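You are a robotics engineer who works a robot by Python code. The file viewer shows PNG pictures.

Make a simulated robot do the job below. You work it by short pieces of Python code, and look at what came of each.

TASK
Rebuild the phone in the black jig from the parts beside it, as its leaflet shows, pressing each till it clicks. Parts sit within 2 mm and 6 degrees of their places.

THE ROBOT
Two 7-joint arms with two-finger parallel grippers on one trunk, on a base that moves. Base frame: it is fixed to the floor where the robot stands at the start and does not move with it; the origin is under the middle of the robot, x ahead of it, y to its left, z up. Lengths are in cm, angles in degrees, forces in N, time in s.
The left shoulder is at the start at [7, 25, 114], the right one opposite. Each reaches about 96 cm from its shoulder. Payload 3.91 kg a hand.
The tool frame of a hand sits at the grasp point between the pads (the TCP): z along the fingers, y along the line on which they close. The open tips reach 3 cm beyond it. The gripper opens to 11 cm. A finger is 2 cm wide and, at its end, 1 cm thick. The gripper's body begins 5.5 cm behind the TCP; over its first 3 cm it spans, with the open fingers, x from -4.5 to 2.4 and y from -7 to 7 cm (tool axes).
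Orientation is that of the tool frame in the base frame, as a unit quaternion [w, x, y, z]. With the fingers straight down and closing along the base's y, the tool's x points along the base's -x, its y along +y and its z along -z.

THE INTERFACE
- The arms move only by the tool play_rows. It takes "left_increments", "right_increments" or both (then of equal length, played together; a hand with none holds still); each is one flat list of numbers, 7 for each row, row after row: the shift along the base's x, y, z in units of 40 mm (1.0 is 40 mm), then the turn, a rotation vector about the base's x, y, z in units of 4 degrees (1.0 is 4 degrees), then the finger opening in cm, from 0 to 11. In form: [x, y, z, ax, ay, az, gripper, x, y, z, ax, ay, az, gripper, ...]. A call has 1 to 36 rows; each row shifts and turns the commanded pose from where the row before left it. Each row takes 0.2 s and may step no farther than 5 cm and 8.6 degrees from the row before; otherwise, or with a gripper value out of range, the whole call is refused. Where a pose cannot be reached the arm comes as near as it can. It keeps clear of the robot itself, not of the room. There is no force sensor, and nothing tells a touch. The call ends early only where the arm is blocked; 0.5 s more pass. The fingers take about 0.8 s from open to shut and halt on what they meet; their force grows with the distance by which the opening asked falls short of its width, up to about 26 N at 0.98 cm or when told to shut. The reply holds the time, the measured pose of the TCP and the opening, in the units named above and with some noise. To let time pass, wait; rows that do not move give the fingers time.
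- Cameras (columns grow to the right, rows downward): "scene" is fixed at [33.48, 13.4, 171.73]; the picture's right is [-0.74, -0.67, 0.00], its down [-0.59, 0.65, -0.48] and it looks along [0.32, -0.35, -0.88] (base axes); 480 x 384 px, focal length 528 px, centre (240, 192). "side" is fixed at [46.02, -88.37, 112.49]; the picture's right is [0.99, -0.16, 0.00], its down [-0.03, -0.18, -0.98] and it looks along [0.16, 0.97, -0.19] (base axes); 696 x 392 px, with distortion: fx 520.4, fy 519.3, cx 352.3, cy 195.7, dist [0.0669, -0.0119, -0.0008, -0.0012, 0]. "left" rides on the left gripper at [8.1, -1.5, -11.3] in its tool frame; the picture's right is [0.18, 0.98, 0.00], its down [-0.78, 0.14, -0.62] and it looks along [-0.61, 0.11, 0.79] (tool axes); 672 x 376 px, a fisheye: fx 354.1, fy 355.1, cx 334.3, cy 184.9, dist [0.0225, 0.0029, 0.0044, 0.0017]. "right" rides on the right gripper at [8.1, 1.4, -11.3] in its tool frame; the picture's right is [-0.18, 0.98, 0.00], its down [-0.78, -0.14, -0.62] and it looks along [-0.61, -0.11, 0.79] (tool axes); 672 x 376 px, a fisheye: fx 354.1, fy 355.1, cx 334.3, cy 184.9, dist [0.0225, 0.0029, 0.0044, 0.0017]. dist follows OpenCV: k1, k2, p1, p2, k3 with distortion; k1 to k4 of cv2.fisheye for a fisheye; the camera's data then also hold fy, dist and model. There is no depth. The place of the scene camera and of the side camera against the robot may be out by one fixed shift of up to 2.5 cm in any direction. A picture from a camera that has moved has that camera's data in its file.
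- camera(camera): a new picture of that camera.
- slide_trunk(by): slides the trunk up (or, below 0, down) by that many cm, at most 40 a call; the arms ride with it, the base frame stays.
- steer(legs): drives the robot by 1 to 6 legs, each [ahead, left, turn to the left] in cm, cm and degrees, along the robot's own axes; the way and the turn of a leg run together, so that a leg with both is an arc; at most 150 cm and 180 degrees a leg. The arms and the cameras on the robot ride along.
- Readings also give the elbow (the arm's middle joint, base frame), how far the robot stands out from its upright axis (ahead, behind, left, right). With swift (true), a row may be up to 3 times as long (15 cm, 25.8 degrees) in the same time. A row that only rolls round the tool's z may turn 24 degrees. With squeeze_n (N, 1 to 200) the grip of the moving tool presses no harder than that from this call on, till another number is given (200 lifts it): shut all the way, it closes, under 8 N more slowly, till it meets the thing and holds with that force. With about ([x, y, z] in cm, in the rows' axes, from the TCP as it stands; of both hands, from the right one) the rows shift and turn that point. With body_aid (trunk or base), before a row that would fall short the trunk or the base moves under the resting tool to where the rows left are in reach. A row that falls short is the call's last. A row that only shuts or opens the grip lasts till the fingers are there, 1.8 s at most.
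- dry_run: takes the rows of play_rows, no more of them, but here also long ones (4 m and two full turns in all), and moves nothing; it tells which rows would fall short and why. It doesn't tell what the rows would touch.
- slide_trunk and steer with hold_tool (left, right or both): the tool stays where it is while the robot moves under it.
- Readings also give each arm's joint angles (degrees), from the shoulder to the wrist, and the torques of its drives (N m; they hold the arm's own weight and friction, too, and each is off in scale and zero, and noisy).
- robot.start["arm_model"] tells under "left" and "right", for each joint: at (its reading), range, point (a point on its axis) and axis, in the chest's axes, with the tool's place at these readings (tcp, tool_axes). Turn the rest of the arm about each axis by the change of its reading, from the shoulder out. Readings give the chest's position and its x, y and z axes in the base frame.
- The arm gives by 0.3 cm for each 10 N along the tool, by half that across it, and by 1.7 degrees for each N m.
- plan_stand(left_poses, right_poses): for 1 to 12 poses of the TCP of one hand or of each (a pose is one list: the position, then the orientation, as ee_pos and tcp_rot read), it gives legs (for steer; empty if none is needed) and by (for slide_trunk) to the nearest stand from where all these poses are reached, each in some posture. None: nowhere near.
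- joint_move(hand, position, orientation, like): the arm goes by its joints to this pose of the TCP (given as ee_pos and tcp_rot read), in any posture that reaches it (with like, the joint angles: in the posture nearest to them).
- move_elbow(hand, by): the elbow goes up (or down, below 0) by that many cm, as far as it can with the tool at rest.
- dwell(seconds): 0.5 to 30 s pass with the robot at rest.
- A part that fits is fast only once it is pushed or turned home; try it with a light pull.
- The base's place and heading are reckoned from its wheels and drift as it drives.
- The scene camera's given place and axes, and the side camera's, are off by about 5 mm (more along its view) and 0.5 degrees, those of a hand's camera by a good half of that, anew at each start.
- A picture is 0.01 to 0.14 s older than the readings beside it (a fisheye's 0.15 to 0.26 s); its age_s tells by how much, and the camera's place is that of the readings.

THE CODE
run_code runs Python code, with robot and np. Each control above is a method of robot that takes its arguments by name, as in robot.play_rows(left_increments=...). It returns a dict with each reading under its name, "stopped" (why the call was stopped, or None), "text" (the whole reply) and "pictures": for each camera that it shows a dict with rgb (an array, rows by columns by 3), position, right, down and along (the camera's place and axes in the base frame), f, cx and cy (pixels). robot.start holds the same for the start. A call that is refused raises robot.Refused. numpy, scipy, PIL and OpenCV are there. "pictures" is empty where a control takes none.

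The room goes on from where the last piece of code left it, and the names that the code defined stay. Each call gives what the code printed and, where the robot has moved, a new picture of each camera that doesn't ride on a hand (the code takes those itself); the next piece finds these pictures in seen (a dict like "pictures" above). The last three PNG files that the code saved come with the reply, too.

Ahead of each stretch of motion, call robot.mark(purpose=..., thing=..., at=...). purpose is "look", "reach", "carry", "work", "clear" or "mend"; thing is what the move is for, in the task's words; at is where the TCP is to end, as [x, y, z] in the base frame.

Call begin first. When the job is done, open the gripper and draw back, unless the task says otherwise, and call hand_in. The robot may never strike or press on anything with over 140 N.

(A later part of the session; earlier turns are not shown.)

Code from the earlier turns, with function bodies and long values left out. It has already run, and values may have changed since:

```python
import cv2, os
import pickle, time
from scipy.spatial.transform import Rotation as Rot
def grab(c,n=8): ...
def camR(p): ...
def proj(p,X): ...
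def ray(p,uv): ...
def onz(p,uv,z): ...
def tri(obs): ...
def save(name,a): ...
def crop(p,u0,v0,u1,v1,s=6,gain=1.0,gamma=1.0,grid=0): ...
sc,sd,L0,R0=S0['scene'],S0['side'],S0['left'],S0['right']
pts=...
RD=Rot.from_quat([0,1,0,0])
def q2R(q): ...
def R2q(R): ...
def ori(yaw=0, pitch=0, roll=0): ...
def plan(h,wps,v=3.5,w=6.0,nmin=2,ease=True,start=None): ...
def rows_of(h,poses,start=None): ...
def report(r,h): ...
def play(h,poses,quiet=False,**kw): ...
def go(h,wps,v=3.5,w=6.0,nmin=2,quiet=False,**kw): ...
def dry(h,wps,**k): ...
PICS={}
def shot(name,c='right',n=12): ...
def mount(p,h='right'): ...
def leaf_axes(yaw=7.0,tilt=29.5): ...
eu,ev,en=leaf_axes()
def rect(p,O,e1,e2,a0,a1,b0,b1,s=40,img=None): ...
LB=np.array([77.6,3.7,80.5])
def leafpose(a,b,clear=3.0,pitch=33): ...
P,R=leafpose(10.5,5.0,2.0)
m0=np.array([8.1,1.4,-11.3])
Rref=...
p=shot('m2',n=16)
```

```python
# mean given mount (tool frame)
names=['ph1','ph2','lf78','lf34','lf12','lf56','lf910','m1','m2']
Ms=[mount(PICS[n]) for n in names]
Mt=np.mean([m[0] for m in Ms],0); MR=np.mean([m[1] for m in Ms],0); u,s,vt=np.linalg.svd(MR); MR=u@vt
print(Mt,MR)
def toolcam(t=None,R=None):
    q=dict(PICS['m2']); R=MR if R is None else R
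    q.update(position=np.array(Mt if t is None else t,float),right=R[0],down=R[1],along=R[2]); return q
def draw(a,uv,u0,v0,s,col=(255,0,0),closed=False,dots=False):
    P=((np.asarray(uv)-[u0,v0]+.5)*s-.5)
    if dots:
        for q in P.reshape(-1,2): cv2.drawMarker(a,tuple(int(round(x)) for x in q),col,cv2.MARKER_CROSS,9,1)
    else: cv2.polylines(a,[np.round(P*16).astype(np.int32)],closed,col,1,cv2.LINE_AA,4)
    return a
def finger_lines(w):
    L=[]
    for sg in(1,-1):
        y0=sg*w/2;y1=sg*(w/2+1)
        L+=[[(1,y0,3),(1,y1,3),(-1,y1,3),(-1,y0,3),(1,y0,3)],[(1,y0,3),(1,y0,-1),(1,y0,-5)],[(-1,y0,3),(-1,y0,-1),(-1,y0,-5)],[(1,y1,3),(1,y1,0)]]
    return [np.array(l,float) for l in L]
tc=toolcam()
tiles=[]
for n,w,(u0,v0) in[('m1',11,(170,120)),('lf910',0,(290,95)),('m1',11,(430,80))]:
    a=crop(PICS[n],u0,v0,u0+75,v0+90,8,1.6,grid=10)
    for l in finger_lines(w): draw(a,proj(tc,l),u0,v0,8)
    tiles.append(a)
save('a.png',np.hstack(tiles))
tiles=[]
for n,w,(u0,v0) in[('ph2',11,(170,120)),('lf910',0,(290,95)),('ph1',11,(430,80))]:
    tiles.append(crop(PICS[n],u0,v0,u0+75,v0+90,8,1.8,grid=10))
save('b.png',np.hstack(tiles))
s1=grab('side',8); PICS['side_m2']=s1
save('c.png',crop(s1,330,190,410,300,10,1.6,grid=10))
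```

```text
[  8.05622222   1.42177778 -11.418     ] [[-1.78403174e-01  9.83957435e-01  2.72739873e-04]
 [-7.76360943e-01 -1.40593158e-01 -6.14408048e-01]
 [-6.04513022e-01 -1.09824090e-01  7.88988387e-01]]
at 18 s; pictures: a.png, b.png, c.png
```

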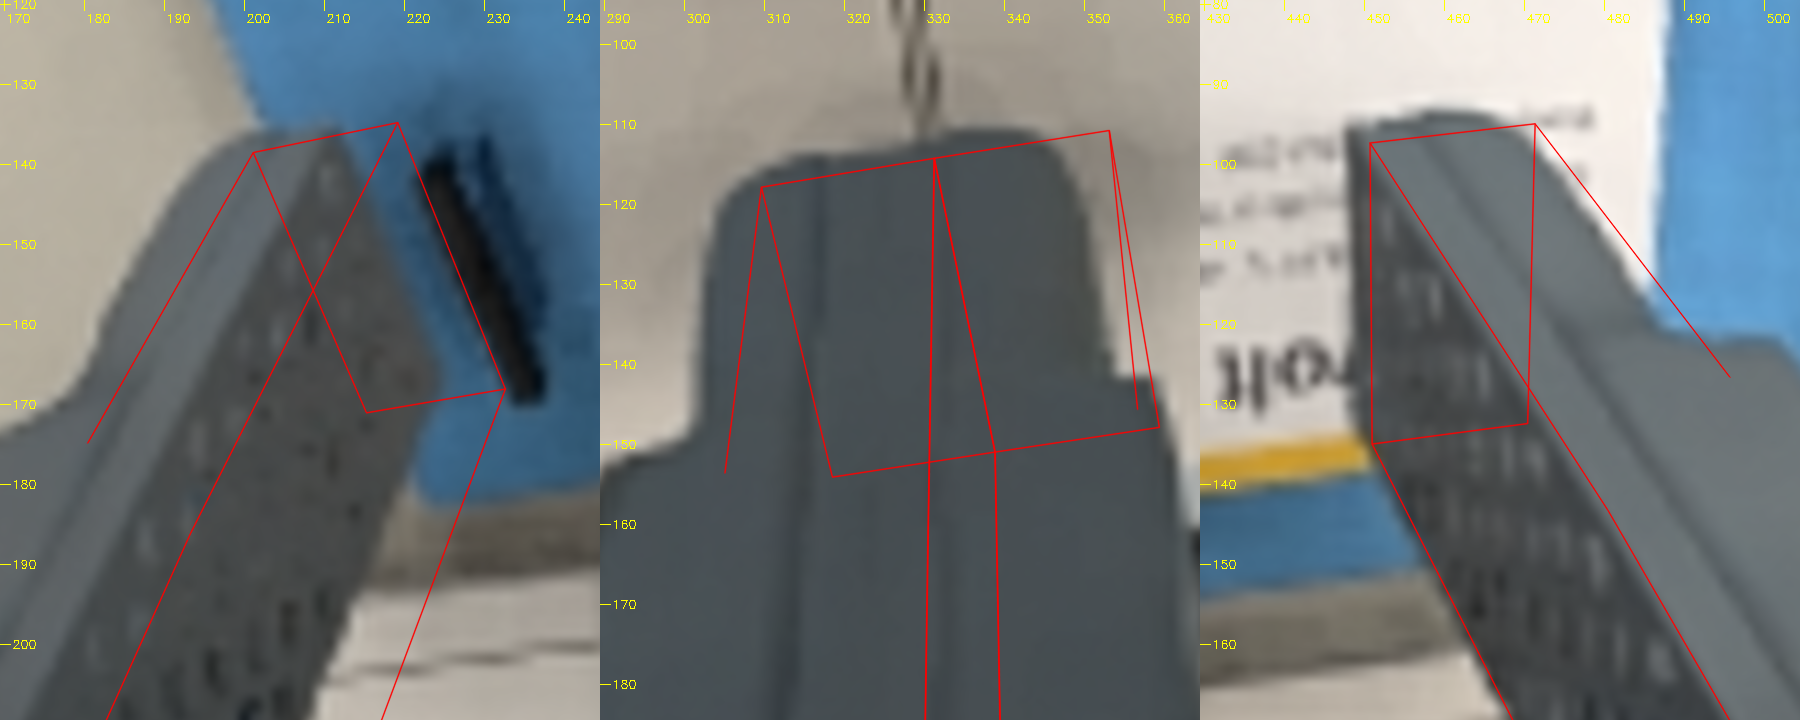

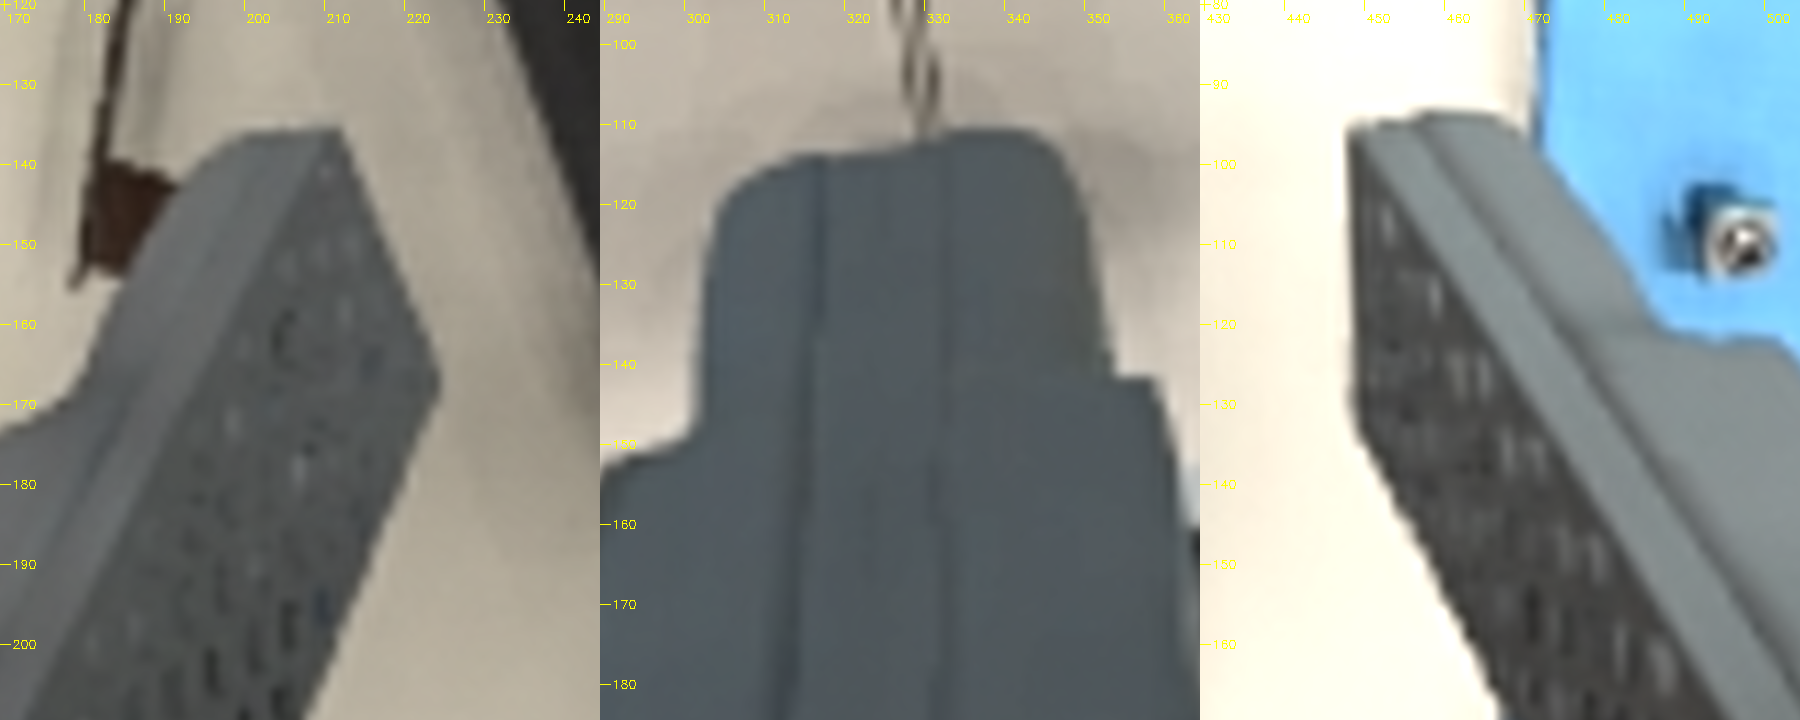

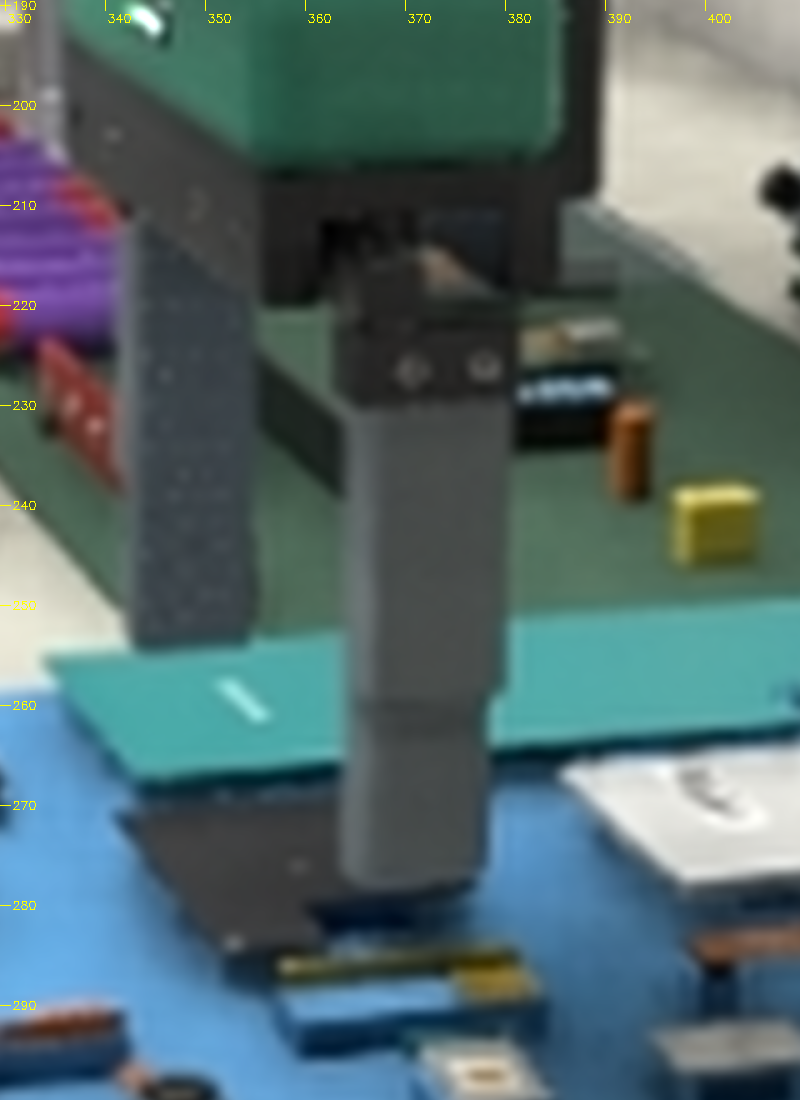

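```python
def grip_mask(w):
    m=np.ones((376,672),np.uint8)
    cv2.fillPoly(m,[np.array([(60,376),(88,300),(100,255),(115,240),(300,222),(530,190),(565,190),(582,215),(580,262),(605,300),(630,376)])],0)
    if w<0.5: cv2.fillPoly(m,[np.array([(268,232),(283,150),(297,145),(300,110),(352,104),(357,138),(364,138),(376,222)])],0)
    else:
        cv2.fillPoly(m,[np.array([(120,250),(162,170),(190,132),(216,131),(229,168),(198,245)])],0)
        cv2.fillPoly(m,[np.array([(444,91),(472,90),(506,118),(560,195),(490,210),(444,135)])],0)
    return m
def match_plane(pa,pb,O,e1,e2,box,s=20,half=14,search=14,step=0.9,ma=None,mb=None,thr=0.85,minstd=8):
    a0,a1,b0,b1=box
    A=rect(pa,O,e1,e2,*box,s).mean(2);B=rect(pb,O,e1,e2,*box,s).mean(2)
    MA=rect(pa,O,e1,e2,*box,s,img=ma.astype(np.float32))>0.98;MB=rect(pb,O,e1,e2,*box,s,img=mb.astype(np.float32))>0.98
    A=cv2.GaussianBlur(A,(0,0),1.3);B=cv2.GaussianBlur(B,(0,0),1.3)
    out=[];H,W=A.shape;k=half+search
    for y in range(k,H-k,int(step*s)):
        for x in range(k,W-k,int(step*s)):
            if not MA[y-half:y+half+1,x-half:x+half+1].all() or not MB[y-half-6:y+half+7,x-half-6:x+half+7].all(): continue
            T=A[y-half:y+half+1,x-half:x+half+1]
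            gy,gx=np.gradient(T); ev_=np.linalg.eigvalsh([[(gx*gx).mean(),(gx*gy).mean()],[(gx*gy).mean(),(gy*gy).mean()]])
            if T.std()<minstd or ev_[0]<2.0 or ev_[0]<0.2*ev_[1]: continue
            C=cv2.matchTemplate(B[y-k:y+k+1,x-k:x+k+1],T,cv2.TM_CCOEFF_NORMED)
            j,i=np.unravel_index(C.argmax(),C.shape)
            if C.max()<thr or min(i,j)==0 or max(i,j)==2*search: continue
            g=np.array([(C[j,i+1]-C[j,i-1])/2,(C[j+1,i]-C[j-1,i])/2]);hxy=(C[j+1,i+1]-C[j+1,i-1]-C[j-1,i+1]+C[j-1,i-1])/4
            Hh=np.array([[C[j,i+1]-2*C[j,i]+C[j,i-1],hxy],[hxy,C[j+1,i]-2*C[j,i]+C[j-1,i]]]); d=-np.linalg.solve(Hh,g)
            if np.abs(d).max()>1: continue
            f=lambda x,y:O+(a0+(x+.5)/s)*e1+(b1-(y+.5)/s)*e2
            out.append((proj(pa,f(x,y)),proj(pb,f(x+i-search+d[0],y+j-search+d[1]))))
    return out
mc,mo=grip_mask(0),grip_mask(11)
lf=['lf78','lf34','lf12','lf56','lf910']
MM={}
for i,a in enumerate(lf+['m1']):
    for b in (lf+['m1'])[i+1:]:
        o=match_plane(PICS[a],PICS[b],LB,eu,ev,(-1,43,-1,32),ma=mc,mb=mo if b=='m1' else mc,thr=0.9)
        MM[a,b]=o; print(a,b,len(o))
```

```text
lf78 lf34 65
lf78 lf12 64
lf78 lf56 83
lf78 lf910 47
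lf78 m1 2
lf34 lf12 96
lf34 lf56 42
lf34 lf910 14
lf34 m1 0
lf12 lf56 94
lf12 lf910 13
lf12 m1 0
lf56 lf910 66
lf56 m1 1
lf910 m1 6
at 18 s; pictures: none, as the robot has not moved
```

```python
from scipy.ndimage import map_coordinates, gaussian_filter1d
from scipy.optimize import least_squares
def samp(p,uv):
    uv=np.asarray(uv,np.float32)
    sh=uv.shape[:-1]; q=uv.reshape(-1,1,2) if uv.ndim!=3 else uv
    return cv2.remap(np.asarray(p['rgb'],np.float32),q[...,0],q[...,1],cv2.INTER_CUBIC).reshape(sh+(3,))
def edge_pts(p,a,b,rng=2.5,t0=0.12,t1=0.88,n=None,col=None):
    a=np.array(a,float);b=np.array(b,float); ra,rb=ray(p,a),ray(p,b)
    n=n or int(np.clip(np.linalg.norm(b-a)*(t1-t0),5,60)); t=np.linspace(t0,t1,n)[:,None]
    c=proj(p,p['position']+ra*(1-t)+rb*t); c2=proj(p,p['position']+ra*(1-t-.01)+rb*(t+.01))
    d=c2-c; d/=np.linalg.norm(d,axis=1)[:,None]; nn=np.stack([-d[:,1],d[:,0]],1)
    o=np.arange(-rng-1.5,rng+1.51,0.125)
    Pp=samp(p,c[:,None]+nn[:,None]*o[None,:,None])
    G=gaussian_filter1d(Pp,4,axis=1,order=1)
    g=np.linalg.norm(G,axis=2) if col is None else np.abs(G@np.array(col,float))
    g[:,np.abs(o)>rng]=0
    k=g.argmax(1); ok=(c[:,0]>3)&(c[:,0]<p['rgb'].shape[1]-4)&(c[:,1]>2)&(c[:,1]<p['rgb'].shape[0]-4)&(np.abs(o[k])<rng-0.1)
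    return (c+nn*o[k][:,None])[ok]
def fit_line(p,pts):
    r=ray(p,pts); w=np.ones(len(r))
    for i in range(6):
        nrm=np.linalg.svd(r*w[:,None])[2][-1]; e=np.abs(r@nrm)*p['f']; w=1/np.maximum(1,e/0.3)
    return nrm
def corner(p,c,a,b,rng=2.5,t1=0.88,**k):
    c=np.array(c,float)
    for it in range(2):
        n1=fit_line(p,edge_pts(p,c,a,rng,t1=t1,**k));n2=fit_line(p,edge_pts(p,c,b,rng,t1=t1,**k))
        d=np.cross(n1,n2); d*=np.sign(d@ray(p,c)); c=proj(p,p['position']+d)
    return c
def quad(p,cs,rng=2.5,**k):
    cs=np.array(cs,float);N=len(cs)
    for it in range(2):
        ns=[fit_line(p,edge_pts(p,cs[i],cs[(i+1)%N],rng,**k)) for i in range(N)]
        o=[]
        for i in range(N):
            d=np.cross(ns[i-1],ns[i]); d*=np.sign(d@ray(p,cs[i])); o.append(proj(p,p['position']+d))
        cs=np.array(o)
    return cs
def blob(p,c,r,sign=1,ch=None,frac=0.4):
    c=np.array(c,float)
    for it in range(3):
        o=np.arange(-r,r+.01,0.25);U,V=np.meshgrid(o,o);I=samp(p,np.stack([U+c[0],V+c[1]],-1))
        I=sign*(I.mean(2) if ch is None else I@np.array(ch,float)); m=U*U+V*V<=r*r; ring=m&(U*U+V*V>(r-1)**2)
        lo=np.median(I[ring]);hi=np.percentile(I[m],95); w=np.clip((I-lo)/(hi-lo)/frac/1.5-0.3,0,1)*m
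        c=c+np.array([(w*U).sum(),(w*V).sum()])/w.sum()
    return c
OBS={}
def add(k,n,uv): OBS.setdefault(k,{})[n]=np.array(uv,float)
P_=PICS
for k,n,uv,r in[('sNR','ph1',(245.5,16.7),8),('sFR','ph1',(303.7,226.7),5),('sFL','ph1',(402.5,214.3),5.5),('sFR','ph2',(265.2,181.7),7),('sFL','ph2',(399.3,162.7),7.5),
  ('sNL','right0',(398,96.5),5),('sNR','right0',(318.3,118),5),('sFR','left0',(21.7,75.3),3),('sFL','left0',(60.3,71.2),4),
  ('sNL','scene0',(302.7,207.8),3.5),('sNR','scene0',(327.7,173.7),3.5),('sFR','scene0',(248.3,126.5),3.2),('sFL','scene0',(221.7,157.2),3.5),
  ('sNL','side0',(335.9,340.7),3.5),('sNR','side0',(356.2,378.5),4.5),('sFR','side0',(512.7,357),4.5),
  ('t1','m2',(384.8,87.6),5),('t2','m2',(492.5,76),4.5),('t3','m2',(441,112),4.5),('t4','m2',(421,147.3),4.5),('b1','m2',(538,14.5),4.5),('b2','m2',(536.7,39),4.5),
  ('t1','right0',(550.3,119.9),2.5),('t2','right0',(590.7,110.8),2.2),('t3','right0',(569.7,128.6),2.5),('t4','right0',(560.3,144.8),2.3),('t5','right0',(587.2,138.4),2.2),('b1','right0',(609.8,82.4),2.3),('b2','right0',(608.9,92.6),2.3),
  ('t4','left0',(167.8,11),2.5),('t5','left0',(200,9.3),2.5),
  ('t1','scene0',(211.7,260.5),2.2),('t2','scene0',(189,288.2),2.2),('t3','scene0',(191.7,267.9),2.5),('t4','scene0',(186.2,255.3),2.2),('t5','scene0',(170.3,274),2.2),('b1','scene0',(195,312.7),2.2),('b2','scene0',(188.8,308),2.2)]:
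    c=blob(P_[n],uv,r); add(k,n,c)
    if np.linalg.norm(c-uv)>0.7: print('moved',k,n,c-uv)
def addq(ks,n,cs,**kw):
    q=quad(P_[n],cs,**kw); print(ks[0],n,np.round(q-cs,1).tolist())
    for k,c in zip(ks,q):
        if k: add(k,n,c)
padk=['pNR','pNL','pFL','pFR'];ork=['oNR','oNL','oFL','oFR']
addq(padk,'ph1',[(285.1,80.1),(366.9,66.5),(377.3,155.7),(305.3,165.3)])
addq(ork,'ph1',[(309.9,115.3),(324.3,113.3),(333.7,161.9),(320.3,164.1)])
add('pFR','ph2',corner(P_['ph2'],(257.5,82.2),(237,8),(277,79)));add('pFL','ph2',corner(P_['ph2'],(359,64.5),(350,5),(299,74.5)))
add('oFR','ph2',corner(P_['ph2'],(278.5,78.5),(259.2,3),(296.7,75)));add('oFL','ph2',corner(P_['ph2'],(296.7,75),(279.5,1),(278.5,78.5)))
addq(padk,'right0',[(346.5,152.5),(391.5,140.5),(402.5,189),(361.5,197.5)],rng=2)
addq(ork,'right0',[(361.5,169.5),(369,167.5),(376.5,193.5),(369,195.5)],rng=2)
addq(padk,'scene0',[(302.8,166.2),(288.5,185.5),(257.7,166.3),(273.3,147.5)],rng=1.5)
addq(ork,'scene0',[(287.8,162.3),(285,166),(267,155),(269.8,151.2)],rng=1.5)
addq(ork,'side0',[(410.8,349),(408,344.2),(441,340),(444.3,344.5)],rng=1.5)
add('motor','ph1',blob(P_['ph1'],(500.5,60.3),8,ch=(1,0,-1)));add('motor','m2',blob(P_['m2'],(193,87.7),9,ch=(1,0,-1)))
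bk=['baNR','baNL','baFL','baFR']
addq(['shNR','shNL','shFL','shFR'],'m2',[(278.7,176),(303.3,172.7),(310.3,201),(288,204)],rng=2)
add('shFR','m1',corner(P_['m1'],(244.3,38.3),(235,2),(271.3,32.3),rng=2));add('shFL','m1',corner(P_['m1'],(271.3,32.3),(263.3,2),(244.3,38.3),rng=2))
add('baNR','m1',corner(P_['m1'],(380.3,22.3),(392,135),(488,14)));add('baNL','m1',corner(P_['m1'],(488.7,13.7),(486.7,110),(381,22)))
add('baNR','m2',corner(P_['m2'],(396,196.3),(397.5,215),(472,185),rng=2))
add('baNR','left0',corner(P_['left0'],(157.2,37.7),(164.5,89),(201,35.3),rng=2));add('baNL','left0',corner(P_['left0'],(201,35.3),(206,89),(157.2,37.7),rng=2))
add('baNR','right0',corner(P_['right0'],(546.5,168.3),(546.3,184),(584.8,159.7),rng=2));add('baNL','right0',corner(P_['right0'],(584.8,159.7),(577.5,198),(546.5,168.3),rng=2))
add('baNR','scene0',corner(P_['scene0'],(177.5,236.5),(146,215),(155.5,262.7),rng=2));add('baNL','scene0',corner(P_['scene0'],(155.5,262.7),(123,239),(177.5,236.5),rng=2))
fk=['fNR','fNL','fFL','fFR']
addq(fk,'m1',[(315.2,17.2),(334.3,13.5),(358,162),(342.7,164)],rng=2,col=(1,0,-1))
add('fNR','m2',corner(P_['m2'],(345.3,191.7),(351,220),(361,190),rng=2,col=(1,0,-1)));add('fNL','m2',corner(P_['m2'],(361,190),(365,219),(345.3,191.7),rng=2,col=(1,0,-1)))
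addq(fk,'left0',[(135,33),(141.3,32.3),(152.3,98.3),(145.7,98.7)],rng=2,col=(1,0,-1))
addq(fk,'scene0',[(192.7,226.5),(189.8,230.3),(148.7,201.5),(151.8,198)],rng=1.5,col=(1,0,-1))
for k,o in pts.items():
    if k in'ABCD':
        for p,uv in o: add('mat'+k,p['name']+'0',uv)
add('matA','m1',(222,182))
save('a.png',crop(P_['lf910'],30,0,330,90,6,1.4,grid=20))
save('b.png',crop(P_['right0'],290,70,440,230,8,1.5,grid=10))
```

```text
moved sFR left0 [-2.13598802  0.7199254 ]
moved sNL side0 [ 0.07700546 -3.85797814]
moved sFR side0 [ 1.0118261  -1.57639863]
moved t5 right0 [1.59427208 1.38038811]
moved t5 scene0 [-0.68314983 -0.5238217 ]
pNR ph1 [[-0.6, -0.4], [0.2, 0.5], [0.0, 0.5], [0.4, 0.5]]
oNR ph1 [[0.2, 0.4], [-0.1, -0.2], [-0.2, -0.2], [0.4, -0.1]]
pNR right0 [[-1.2, -0.4], [0.7, -0.3], [0.2, -1.5], [-1.1, -0.3]]
oNR right0 [[-0.5, -0.6], [0.8, 0.4], [0.5, -0.0], [0.3, -0.2]]
pNR scene0 [[0.6, -0.5], [-1.0, 0.7], [-0.2, 0.4], [0.2, 0.2]]
oNR scene0 [[0.2, -0.2], [-0.1, -0.0], [0.4, 0.4], [0.5, 0.2]]
oNR side0 [[0.7, -0.4], [-0.2, 0.5], [-0.4, 0.5], [-1.4, 0.3]]
shNR m2 [[0.2, 1.0], [-0.6, -0.8], [0.5, 0.3], [-0.2, 0.2]]
fNR m1 [[0.2, 0.1], [-0.4, 0.7], [0.3, 0.4], [0.5, -0.3]]
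fNR left0 [[0.3, 0.2], [0.5, 0.8], [0.2, 0.4], [0.5, -0.5]]
fNR scene0 [[-0.1, -0.7], [-0.7, -0.6], [-0.0, 0.5], [0.8, 0.4]]
at 18 s; pictures: a.png, b.png
```

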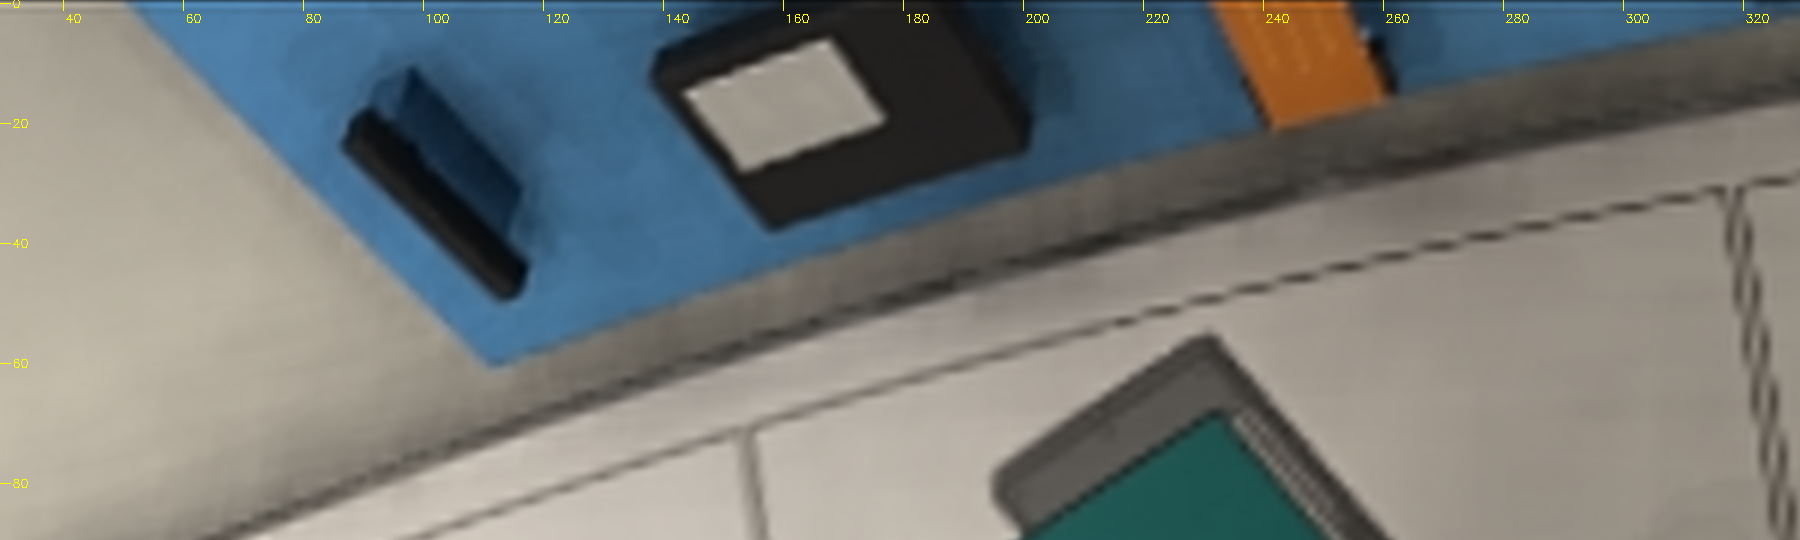

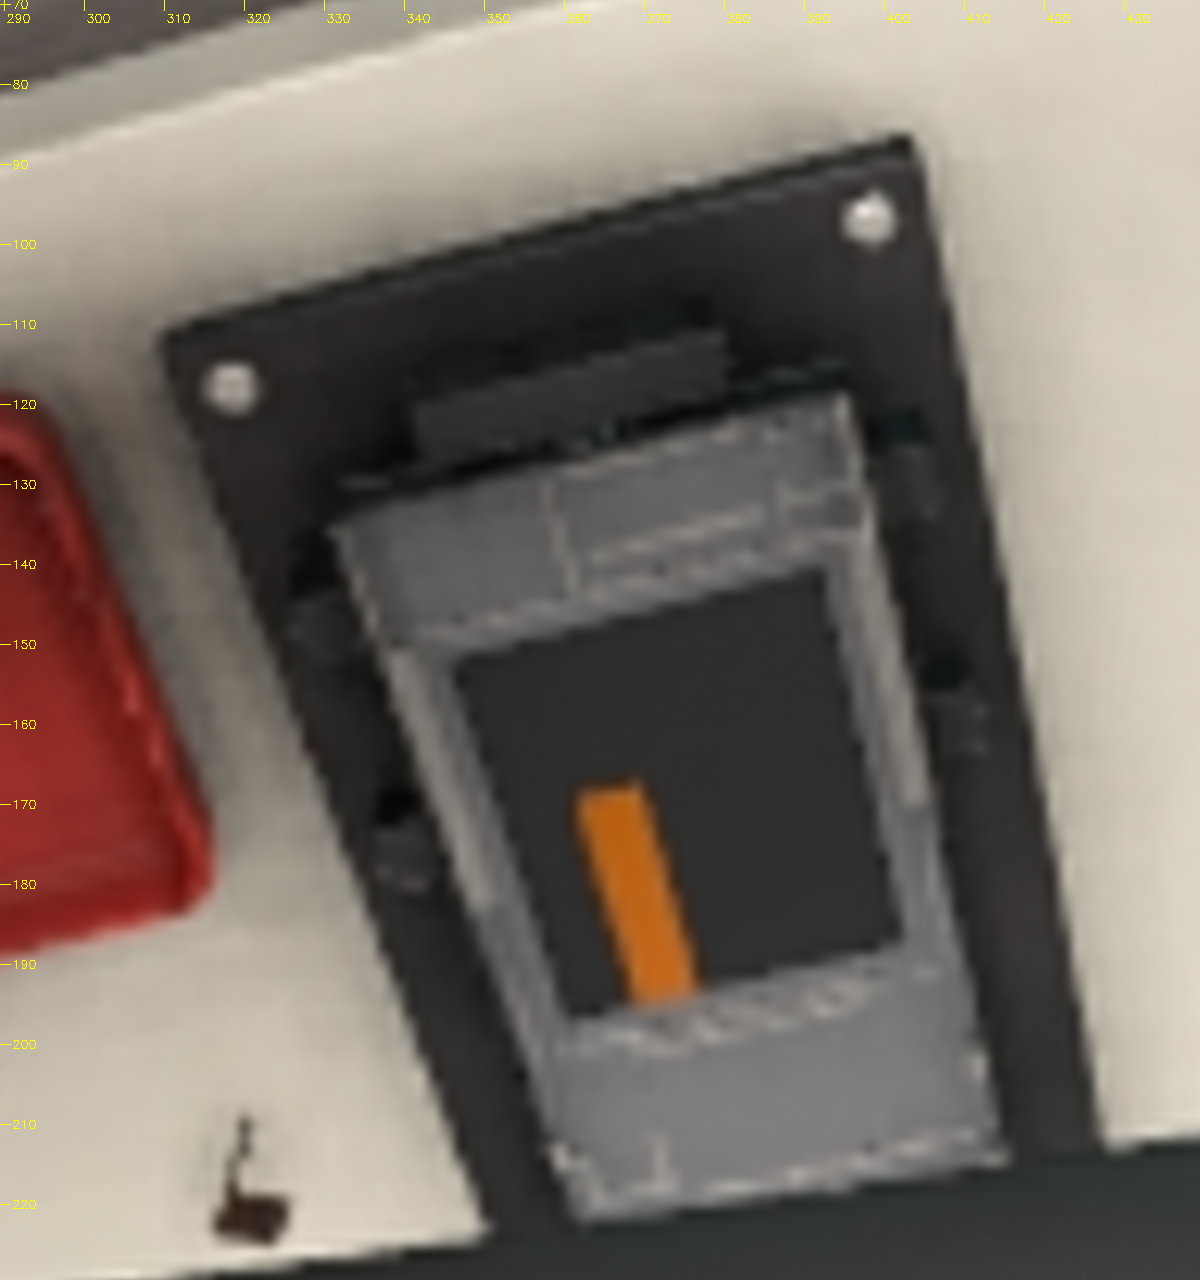

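```python
add('sNL','side0',(335.9,340.7));add('sFR','side0',(512.7,357));add('t5','right0',(587.2,138.4));OBS['sFR'].pop('left0')
add('matA','lf910',corner(P_['lf910'],(111.3,60.3),(55,5),(200,33),rng=2,col=(1,0,-1)))
add('matA','m1',corner(P_['m1'],(222,182),(160,20),(320,172),rng=2,col=(1,0,-1)))
add('fFR','lf910',(241.3,21.2));add('fFL','lf910',(258.7,16))
addq(['spNR','spNL','spFL','spFR'],'lf910',[(142.8,14.5),(167.7,5.7),(177,19),(153,28)],rng=2)
addq(['spNR','spNL','spFL','spFR'],'m1',[(270,144),(291.5,141),(295.7,155),(274.3,158)],rng=2)
addq(['spNR','spNL','spFL','spFR'],'left0',[(117.5,84),(126,83.7),(126.7,90.7),(118,91)],rng=1.5)
for n,fx in[('scene0',sc),('side0',sd)]:
    for b in ['lf78','lf34','lf12','lf56','lf910']:
        pass
PICS['right0']['last']={k:v for k,v in robot.start.items() if k!='pictures'}
PICS['right0']['cmd']=dict(p=np.array(robot.start['right_ee_pos']),R=RD,g=11)
def toolprior(p):
    l=p['last']; T1=np.array(l['right_ee_pos']); R1=q2R(l['right_tcp_rot'])
    R2=Rot.from_matrix(camR(p).T@MR); R=Rot.from_rotvec((R2*R1.inv()).as_rotvec()*0.6)*R1
    T2=p['position']-R.apply(Mt)
    return (T1+T2)/2,R
def withpose(p,pos,Rm):
    q=dict(p); q.update(position=np.array(pos,float),right=Rm[0],down=Rm[1],along=Rm[2]); return q
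def handcam(p,T,R,mt,mR): return withpose(p,T+R.apply(mt),mR@R.as_matrix().T)
rv=['right0']+names; fv=['scene0','side0','left0']
PR={n:toolprior(PICS[n]) for n in rv}
keys=[k for k in OBS if len(OBS[k])>=2]
X0=np.array([tri([(PICS[n],uv) for n,uv in OBS[k].items()])[0] for k in keys])
FING=[((1,-5.5,3),(212.0,135.3)),((-1,-5.5,3),(224.7,167.7)),((1,5.5,3),(447.5,95.3)),((-1,5.5,3),(448.0,132.0)),((1,0,3),(324.7,112.6))]
def unpack(x):
    mt=Mt+x[:3]; mR=Rot.from_rotvec(np.radians(x[3:6])).as_matrix()@MR; i=6; C={};TT={}
    for n in rv:
        T=PR[n][0]+x[i:i+3];R=Rot.from_rotvec(np.radians(x[i+3:i+6]))*PR[n][1]; i+=6; C[n]=handcam(PICS[n],T,R,mt,mR);TT[n]=(T,R)
    for n in fv:
        C[n]=withpose(PICS[n],PICS[n]['position']+x[i:i+3],Rot.from_rotvec(np.radians(x[i+3:i+6])).as_matrix()@camR(PICS[n])); i+=6
    pl=x[i:i+3]; i+=3
    return mt,mR,C,TT,pl,x[i:].reshape(-1,3)
def res(x,verbose=False):
    mt,mR,C,TT,pl,X=unpack(x); r=[x[:3]/0.35,x[3:6]/0.35]; i=6
    for n in rv: r+=[x[i:i+3]/0.055,x[i+3:i+6]/0.08]; i+=6
    for n in fv: r+=[x[i:i+3]/(0.4 if n=='left0' else 2),x[i+3:i+6]/0.6]; i+=6
    nrm=en+pl[0]*eu+pl[1]*ev; O=LB+20*eu+14*ev+pl[2]*en
    for (a,b),o in MM.items():
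        if not o: continue
        o=np.array(o); d=ray(C[a],o[:,0]); Y=C[a]['position']+d*(((O-C[a]['position'])@nrm)/(d@nrm))[:,None]
        e=(proj(C[b],Y)-o[:,1]); r.append(e.ravel()/0.5)
        if verbose: print(a,b,e.mean(0).round(2),e.std(0).round(2))
    for n in rv+fv:
        idx=[j for j,k in enumerate(keys) if n in OBS[k]]
        if not idx: continue
        e=proj(C[n],X[idx])-np.array([OBS[keys[j]][n] for j in idx]); r.append(e.ravel()/0.35)
        if verbose: print(n,'rms',np.sqrt((e**2).mean()).round(2),[(keys[j],e[t].round(1).tolist()) for t,j in enumerate(idx) if np.abs(e[t]).max()>0.7])
    e=proj(toolcam(mt,mR),np.array([f[0] for f in FING],float))-np.array([f[1] for f in FING]); r.append(e.ravel()/0.5)
    if verbose: print('fingers',e.round(2).tolist())
    return np.concatenate(r)
x0=np.concatenate([np.zeros(6+6*len(rv)+6*len(fv)+3),X0.ravel()])
t=time.time(); sol=least_squares(res,x0,loss='soft_l1',f_scale=2,max_nfev=15); print(time.time()-t,sol.cost)
res(sol.x,True); mt,mR,C,TT,pl,X=unpack(sol.x)
print('mount',mt.round(3),sol.x[3:6].round(2),'plane',pl)
for n in rv: print(n,'true-cmd',(TT[n][0]-PICS[n]['cmd']['p']).round(2),'true-read',(TT[n][0]-PICS[n]['last']['right_ee_pos']).round(2),'true-cambased',(TT[n][0]-(PICS[n]['position']-TT[n][1].apply(Mt))).round(2),np.degrees((TT[n][1]*PICS[n]['cmd']['R'].inv()).as_rotvec()).round(2))
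for n in fv: print(n,(C[n]['position']-PICS[n]['position']).round(2))
LM=dict(zip(keys,X))
for k in keys: print(k,LM[k].round(2))
```

```text
spNR lf910 [[0.4, 0.2], [-0.2, 0.1], [0.3, 0.9], [0.3, 0.0]]
spNR m1 [[0.3, 1.2], [0.0, 0.1], [-0.3, 0.1], [-0.0, 0.2]]
spNR left0 [[0.6, 0.8], [-0.3, 0.4], [0.4, -0.1], [1.2, 0.4]]
13.65859866142273 263.0988609280832
lf78 lf34 [ 0.01 -0.01] [0.08 0.11]
lf78 lf12 [-0.01 -0.  ] [0.18 0.1 ]
lf78 lf56 [0.01 0.  ] [0.19 0.12]
lf78 lf910 [0.04 0.01] [0.13 0.09]
lf78 m1 [-0.68 -0.12] [0.04 0.2 ]
lf34 lf12 [ 0. -0.] [0.15 0.13]
lf34 lf56 [-0.01  0.  ] [0.11 0.11]
lf34 lf910 [-0.05  0.01] [0.07 0.09]
lf12 lf56 [ 0. -0.] [0.06 0.1 ]
lf12 lf910 [-0.01 -0.05] [0.07 0.1 ]
lf56 lf910 [0.01 0.01] [0.09 0.08]
lf56 m1 [0.5  0.15] [0. 0.]
lf910 m1 [0.43 0.01] [0.2  0.09]
right0 rms 0.29 [('oNR', [0.2, 0.8]), ('matC', [1.1, -0.2])]
ph1 rms 0.25 []
ph2 rms 0.32 [('oFR', [-0.1, 0.8])]
lf910 rms 0.36 [('matA', [-0.7, 0.8])]
m1 rms 1.02 [('shFL', [0.4, -2.6]), ('shFR', [-0.1, -3.7]), ('baNL', [0.1, -1.2]), ('fFL', [-1.7, -0.1]), ('matA', [1.4, -0.3])]
m2 rms 0.88 [('shFL', [-0.5, -2.4]), ('shFR', [0.2, -3.4])]
scene0 rms 0.44 [('sFR', [0.6, 0.7]), ('sNL', [0.3, -0.9]), ('matA', [-0.3, 1.0]), ('matB', [0.5, -1.7]), ('matC', [-0.1, -1.3])]
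side0 rms 0.36 [('oFR', [1.1, -0.4])]
left0 rms 0.23 []
fingers [[1.79, -1.72], [2.89, -0.83], [-1.45, 0.24], [-1.35, 1.51], [0.83, 0.17]]
mount [  7.968   1.714 -11.346] [0.25 0.16 0.04] plane [-0.01616275  0.00329305 -0.23722995]
right0 true-cmd [-0.12  0.03  0.11] true-read [-0.12  0.03  0.11] true-cambased [0.05 0.15 0.07] [0.09 0.02 0.1 ]
ph1 true-cmd [-0.25 -0.01  0.21] true-read [0.01 0.08 0.12] true-cambased [ 0.08 -0.07  0.06] [-0.11  0.11 -0.09]
ph2 true-cmd [-0.56 -0.06  0.29] true-read [-0.35 -0.1   0.09] true-cambased [-0.29 -0.02  0.18] [ 0.1  -0.03 -0.08]
lf78 true-cmd [-0.23 -0.12  0.29] true-read [-0.05 -0.14 -0.02] true-cambased [-0.08 -0.2  -0.01] [-0.01  0.14  0.02]
lf34 true-cmd [-0.32 -0.04  0.2 ] true-read [ 0.02 -0.1  -0.08] true-cambased [ 0.01 -0.09  0.05] [-0.01  0.18  0.08]
lf12 true-cmd [-0.31  0.17  0.16] true-read [-0.05  0.13  0.05] true-cambased [-0.07  0.1  -0.04] [-0.05  0.09  0.06]
lf56 true-cmd [-0.37  0.03  0.1 ] true-read [-0.07 -0.13 -0.03] true-cambased [ 0.    0.01 -0.01] [-0.07  0.06  0.04]
lf910 true-cmd [-0.25 -0.06  0.2 ] true-read [ 0.14 -0.03  0.11] true-cambased [ 0.08 -0.02  0.04] [-0.05  0.06  0.07]
m1 true-cmd [-0.17 -0.02  0.28] true-read [0.19 0.05 0.03] true-cambased [ 0.12 -0.02 -0.03] [ 0.11  0.19 -0.03]
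m2 true-cmd [-0.5  -0.12  0.3 ] true-read [-0.16 -0.19  0.01] true-cambased [-0.19 -0.1   0.01] [0.03 0.16 0.07]
scene0 [ 0.36 -0.35 -0.26]
side0 [ 0.99  0.2  -0.3 ]
left0 [-0.11  0.03 -0.01]
sNR [ 56.1  -37.38  81.57]
sFR [ 74.99 -35.4   81.41]
sFL [ 74.39 -26.3   80.84]
sNL [ 55.04 -28.41  81.54]
t1 [60.6  -9.04 81.19]
t2 [59.98 -2.6  80.97]
t3 [62.32 -5.59 81.03]
t4 [64.77 -6.63 81.03]
b1 [56.1  -0.19 80.93]
b2 [ 5.754e+01 -5.000e-02  8.096e+01]
t5 [64.32 -2.15 80.98]
pNR [ 60.47 -35.15  82.47]
pNL [ 59.95 -29.67  82.21]
pFL [ 66.94 -28.94  82.36]
pFR [ 67.5  -34.38  82.43]
oNR [ 63.21 -33.68  82.52]
oNL [ 63.08 -32.67  82.52]
oFL [ 67.28 -32.24  82.45]
oFR [ 67.39 -33.22  82.48]
motor [ 59.66 -19.97  81.29]
shFL [ 68.5  -14.    81.11]
shFR [ 68.61 -15.57  81.1 ]
baNR [68.44 -8.12 81.33]
baNL [67.73 -1.83 81.24]
fNR [ 67.98 -11.57  81.2 ]
fNL [ 67.88 -10.55  81.13]
fFL [77.9  -9.61 80.75]
fFR [ 77.81 -10.53  81.01]
matA [ 79.37 -19.45  80.38]
matB [ 51.8  -22.72  80.86]
matC [48.75  6.4  80.26]
matD [75.5   9.68 82.18]
spNR [ 76.06 -15.27  80.94]
spNL [ 75.8  -13.78  81.05]
spFL [ 76.89 -13.68  81.02]
spFR [ 77.1  -15.16  80.96]
at 18 s; pictures: none, as the robot has not moved
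```

```python
def gn(res,x,iters=8,c=2.5,eps=1e-4,verbose=False):
    x=x.copy()
    for it in range(iters):
        r=res(x); J=np.stack([(res(x+eps*np.eye(len(x))[i])-r)/eps for i in range(len(x))],1)
        w=np.ones(len(r)) if it==0 else 1/np.sqrt(np.maximum(1,np.abs(r)/c))
        Jw=J*w[:,None]; H=Jw.T@Jw; dx=-np.linalg.solve(H+1e-6*np.eye(len(x)),Jw.T@(r*w)); x+=dx
        if verbose: print(it,(r**2).sum().round(1),np.abs(dx).max().round(4))
        if np.abs(dx).max()<1e-3: break
    return x,np.linalg.inv(H+1e-6*np.eye(len(x)))
xs,cov=gn(res,sol.x,verbose=True)
res(xs,True); mt,mR,C,TT,pl,X=unpack(xs)
print('mount',mt.round(3),xs[3:6].round(2),'sd',np.sqrt(np.diag(cov))[:6].round(3),'plane',pl)
for n in rv: print(n,'true-cmd',(TT[n][0]-PICS[n]['cmd']['p']).round(2),'true-read',(TT[n][0]-PICS[n]['last']['right_ee_pos']).round(2),'true-cambased',(TT[n][0]-(PICS[n]['position']-TT[n][1].apply(Mt))).round(2),np.degrees((TT[n][1]*PICS[n]['cmd']['R'].inv()).as_rotvec()).round(2))
for n in fv: print(n,(C[n]['position']-PICS[n]['position']).round(2))
LM=dict(zip(keys,X))
for k in keys: print(k,LM[k].round(2))
```

```text
0 853.5 4.1549
1 254.4 0.0826
2 254.1 0.0073
3 254.5 0.0031
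4 254.6 0.0008
lf78 lf34 [ 0.01 -0.  ] [0.08 0.11]
lf78 lf12 [-0.01 -0.  ] [0.18 0.1 ]
lf78 lf56 [0.01 0.  ] [0.19 0.12]
lf78 lf910 [0.03 0.01] [0.13 0.09]
lf78 m1 [-0.69 -0.06] [0.04 0.2 ]
lf34 lf12 [0.01 0.  ] [0.15 0.13]
lf34 lf56 [-0.01  0.01] [0.11 0.11]
lf34 lf910 [-0.05  0.01] [0.07 0.08]
lf12 lf56 [0. 0.] [0.06 0.1 ]
lf12 lf910 [-0.01 -0.04] [0.07 0.1 ]
lf56 lf910 [0.01 0.01] [0.09 0.08]
lf56 m1 [0.38 0.26] [0. 0.]
lf910 m1 [0.3  0.21] [0.17 0.05]
right0 rms 0.2 []
ph1 rms 0.15 []
ph2 rms 0.08 []
lf910 rms 0.29 [('fFL', [0.9, 0.3])]
m1 rms 0.25 [('fFL', [-0.9, -0.4])]
m2 rms 0.16 []
scene0 rms 0.18 []
side0 rms 0.25 [('oFR', [0.7, -0.5])]
left0 rms 0.14 []
fingers [[-0.37, -1.2], [1.03, 0.11], [-0.43, -0.34], [-0.39, 1.43], [0.23, 0.08]]
mount [  7.859   1.647 -11.145] [ 0.21 -0.05 -0.13] sd [0.031 0.027 0.035 0.108 0.081 0.066] plane [-0.01186939  0.00347516 -0.4484389 ]
right0 true-cmd [-0.14 -0.02  0.05] true-read [-0.14 -0.02  0.05] true-cambased [0.03 0.11 0.02] [ 0.13  0.   -0.02]
ph1 true-cmd [-0.12 -0.01  0.11] true-read [0.14 0.08 0.02] true-cambased [ 0.2  -0.07 -0.04] [-0.08  0.09 -0.09]
ph2 true-cmd [-0.29 -0.01  0.16] true-read [-0.08 -0.05 -0.04] true-cambased [-0.    0.03  0.05] [ 0.09  0.01 -0.03]
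lf78 true-cmd [-0.22 -0.06  0.22] true-read [-0.04 -0.08 -0.1 ] true-cambased [-0.07 -0.14 -0.07] [0.01 0.16 0.01]
lf34 true-cmd [-0.31  0.    0.13] true-read [ 0.02 -0.06 -0.15] true-cambased [ 0.01 -0.05 -0.02] [0.   0.2  0.07]
lf12 true-cmd [-0.35  0.18  0.16] true-read [-0.08  0.13  0.05] true-cambased [-0.1   0.11 -0.03] [-0.04  0.11  0.04]
lf56 true-cmd [-0.41  0.06  0.12] true-read [-0.1  -0.1  -0.02] true-cambased [-0.03  0.04  0.01] [-0.05  0.07  0.03]
lf910 true-cmd [-0.28 -0.    0.23] true-read [0.11 0.02 0.13] true-cambased [0.05 0.04 0.07] [-0.03  0.07  0.05]
m1 true-cmd [-0.1   0.06  0.34] true-read [0.26 0.13 0.09] true-cambased [0.17 0.06 0.02] [0.04 0.11 0.08]
m2 true-cmd [-0.39 -0.06  0.28] true-read [-0.05 -0.13 -0.01] true-cambased [-0.08 -0.04 -0.01] [0.04 0.16 0.07]
scene0 [ 0.62 -0.57 -1.28]
side0 [ 1.34 -0.85 -1.43]
left0 [ 0.1   0.05 -0.3 ]
sNR [ 56.48 -37.45  80.65]
sFR [ 75.65 -35.43  80.64]
sFL [ 74.66 -26.22  80.59]
sNL [ 55.45 -28.31  80.68]
t1 [60.82 -8.94 80.97]
t2 [60.18 -2.54 80.88]
t3 [62.51 -5.52 80.9 ]
t4 [64.96 -6.55 80.9 ]
b1 [56.3  -0.16 80.88]
b2 [ 5.773e+01 -2.000e-02  8.092e+01]
t5 [64.52 -2.1  80.89]
pNR [ 60.88 -35.17  81.69]
pNL [ 60.33 -29.59  81.54]
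pFL [ 67.42 -28.85  81.7 ]
pFR [ 68.04 -34.39  81.67]
oNR [ 63.72 -33.68  81.66]
oNL [ 63.59 -32.65  81.68]
oFL [ 67.8  -32.21  81.66]
oFR [ 67.88 -33.21  81.69]
motor [ 59.9  -19.89  81.  ]
shFL [ 68.81 -13.9   81.04]
shFR [ 68.99 -15.48  81.02]
baNR [68.63 -8.03 81.17]
baNL [67.94 -1.76 81.17]
fNR [ 68.16 -11.47  81.04]
fNL [ 68.07 -10.45  80.97]
fFL [77.87 -9.45 80.9 ]
fFR [ 77.87 -10.4   81.03]
matA [ 79.81 -19.55  79.93]
matB [ 52.16 -22.49  80.01]
matC [49.    6.48 80.  ]
matD [77.56  9.42 77.95]
spNR [ 76.13 -15.08  80.98]
spNL [ 75.89 -13.62  81.07]
spFL [ 76.95 -13.51  81.05]
spFR [ 77.15 -14.97  81.01]
at 18 s; pictures: none, as the robot has not moved
```

```python
YAW=6.2; PO=np.array([65.56,-31.85,0.]); RP=Rot.from_euler('z',YAW,degrees=True)
def W(X): return PO+RP.apply(np.asarray(X,float).reshape(-1,3)).reshape(np.shape(X))
def Pf(X): return RP.inv().apply((np.asarray(X,float)-PO).reshape(-1,3)).reshape(np.shape(X))
def ortho(p,z,x0,x1,y0,y1,s=100,gain=1.0,gamma=1.0,tick=0.5,lab=1.0,lo=0):
    # picture: up=+X (phone), right=-Y
    Y,Xg=np.meshgrid(y1-(np.arange(int(round((y1-y0)*s)))+.5)/s,x1-(np.arange(int(round((x1-x0)*s)))+.5)/s)
    uv=proj(p,W(np.stack([Xg,Y,np.full_like(Y,z)],-1))).astype(np.float32)
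    a=cv2.remap(np.asarray(p['rgb'],np.float32),uv[...,0],uv[...,1],cv2.INTER_LANCZOS4)
    a=np.ascontiguousarray((255*(np.clip((a-lo)*gain,0,255)/255)**gamma).astype(np.uint8))
    if tick:
        for y in np.arange(np.ceil(y0/tick)*tick,y1,tick):
            u=int((y1-y)*s); big=abs(y/lab-round(y/lab))<1e-6; cv2.line(a,(u,0),(u,12 if big else 6),(255,255,0),1)
            if big: cv2.putText(a,f'{y:g}',(u-8,26),0,.45,(255,255,0),1)
        for x in np.arange(np.ceil(x0/tick)*tick,x1,tick):
            v=int((x1-x)*s); big=abs(x/lab-round(x/lab))<1e-6; cv2.line(a,(0,v),(12 if big else 6,v),(255,255,0),1)
            if big: cv2.putText(a,f'{x:g}',(14,v+4),0,.45,(255,255,0),1)
    return a
for k in keys: print(k,Pf(LM[k]).round(2),end='; ')
save('a.png',np.hstack([ortho(C['ph1'],81.75,-9,9,-4.5,4.5,100,2.0,lo=30),ortho(C['right0'],81.75,-9,9,-4.5,4.5,100,2.0,lo=30)]))
save('b.png',ortho(C['ph2'],81.75,-1,9,-4.5,4.5,170,2.2,lo=30))
save('c.png',crop(C['side0'],340,310,510,375,11,2.2,grid=10))
```

```text
sNR [-9.63 -4.59 80.65]; sFR [ 9.65 -4.64 80.64]; sFL [ 9.66  4.61 80.59]; sNL [-9.67  4.62 80.68]; t1 [-2.23 23.29 80.97]; t2 [-2.19 29.72 80.88]; t3 [-0.18 26.51 80.9 ]; t4 [ 2.13 25.22 80.9 ]; b1 [-5.78 32.51 80.88]; b2 [-4.34 32.49 80.92]; t5 [ 2.18 29.69 80.89]; pNR [-5.01 -2.79 81.69]; pNL [-4.96  2.81 81.54]; pFL [ 2.17  2.79 81.7 ]; pFR [ 2.19 -2.8  81.67]; oNR [-2.03 -1.62 81.66]; oNL [-2.05 -0.58 81.68]; oFL [ 2.18 -0.6  81.66]; oFR [ 2.16 -1.61 81.69]; motor [-4.33 12.5  81.  ]; shFL [ 5.17 17.5  81.04]; shFR [ 5.18 15.91 81.02]; baNR [ 5.62 23.35 81.17]; baNL [ 5.62 29.66 81.17]; fNR [ 4.79 19.98 81.04]; fNL [ 4.81 21.   80.97]; fFL [14.65 20.94 80.9 ]; fFR [14.56 20.   81.03]; matA [15.5  10.69 79.93]; matB [-12.31  10.75  80.01]; matC [-12.32  39.89  80.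  ]; matD [16.39 39.73 77.95]; spNR [12.32 15.53 80.98]; spNL [12.23 17.01 81.07]; spFL [13.3  17.   81.05]; spFR [13.34 15.53 81.01];
at 18 s; pictures: a.png, b.png, c.png
```

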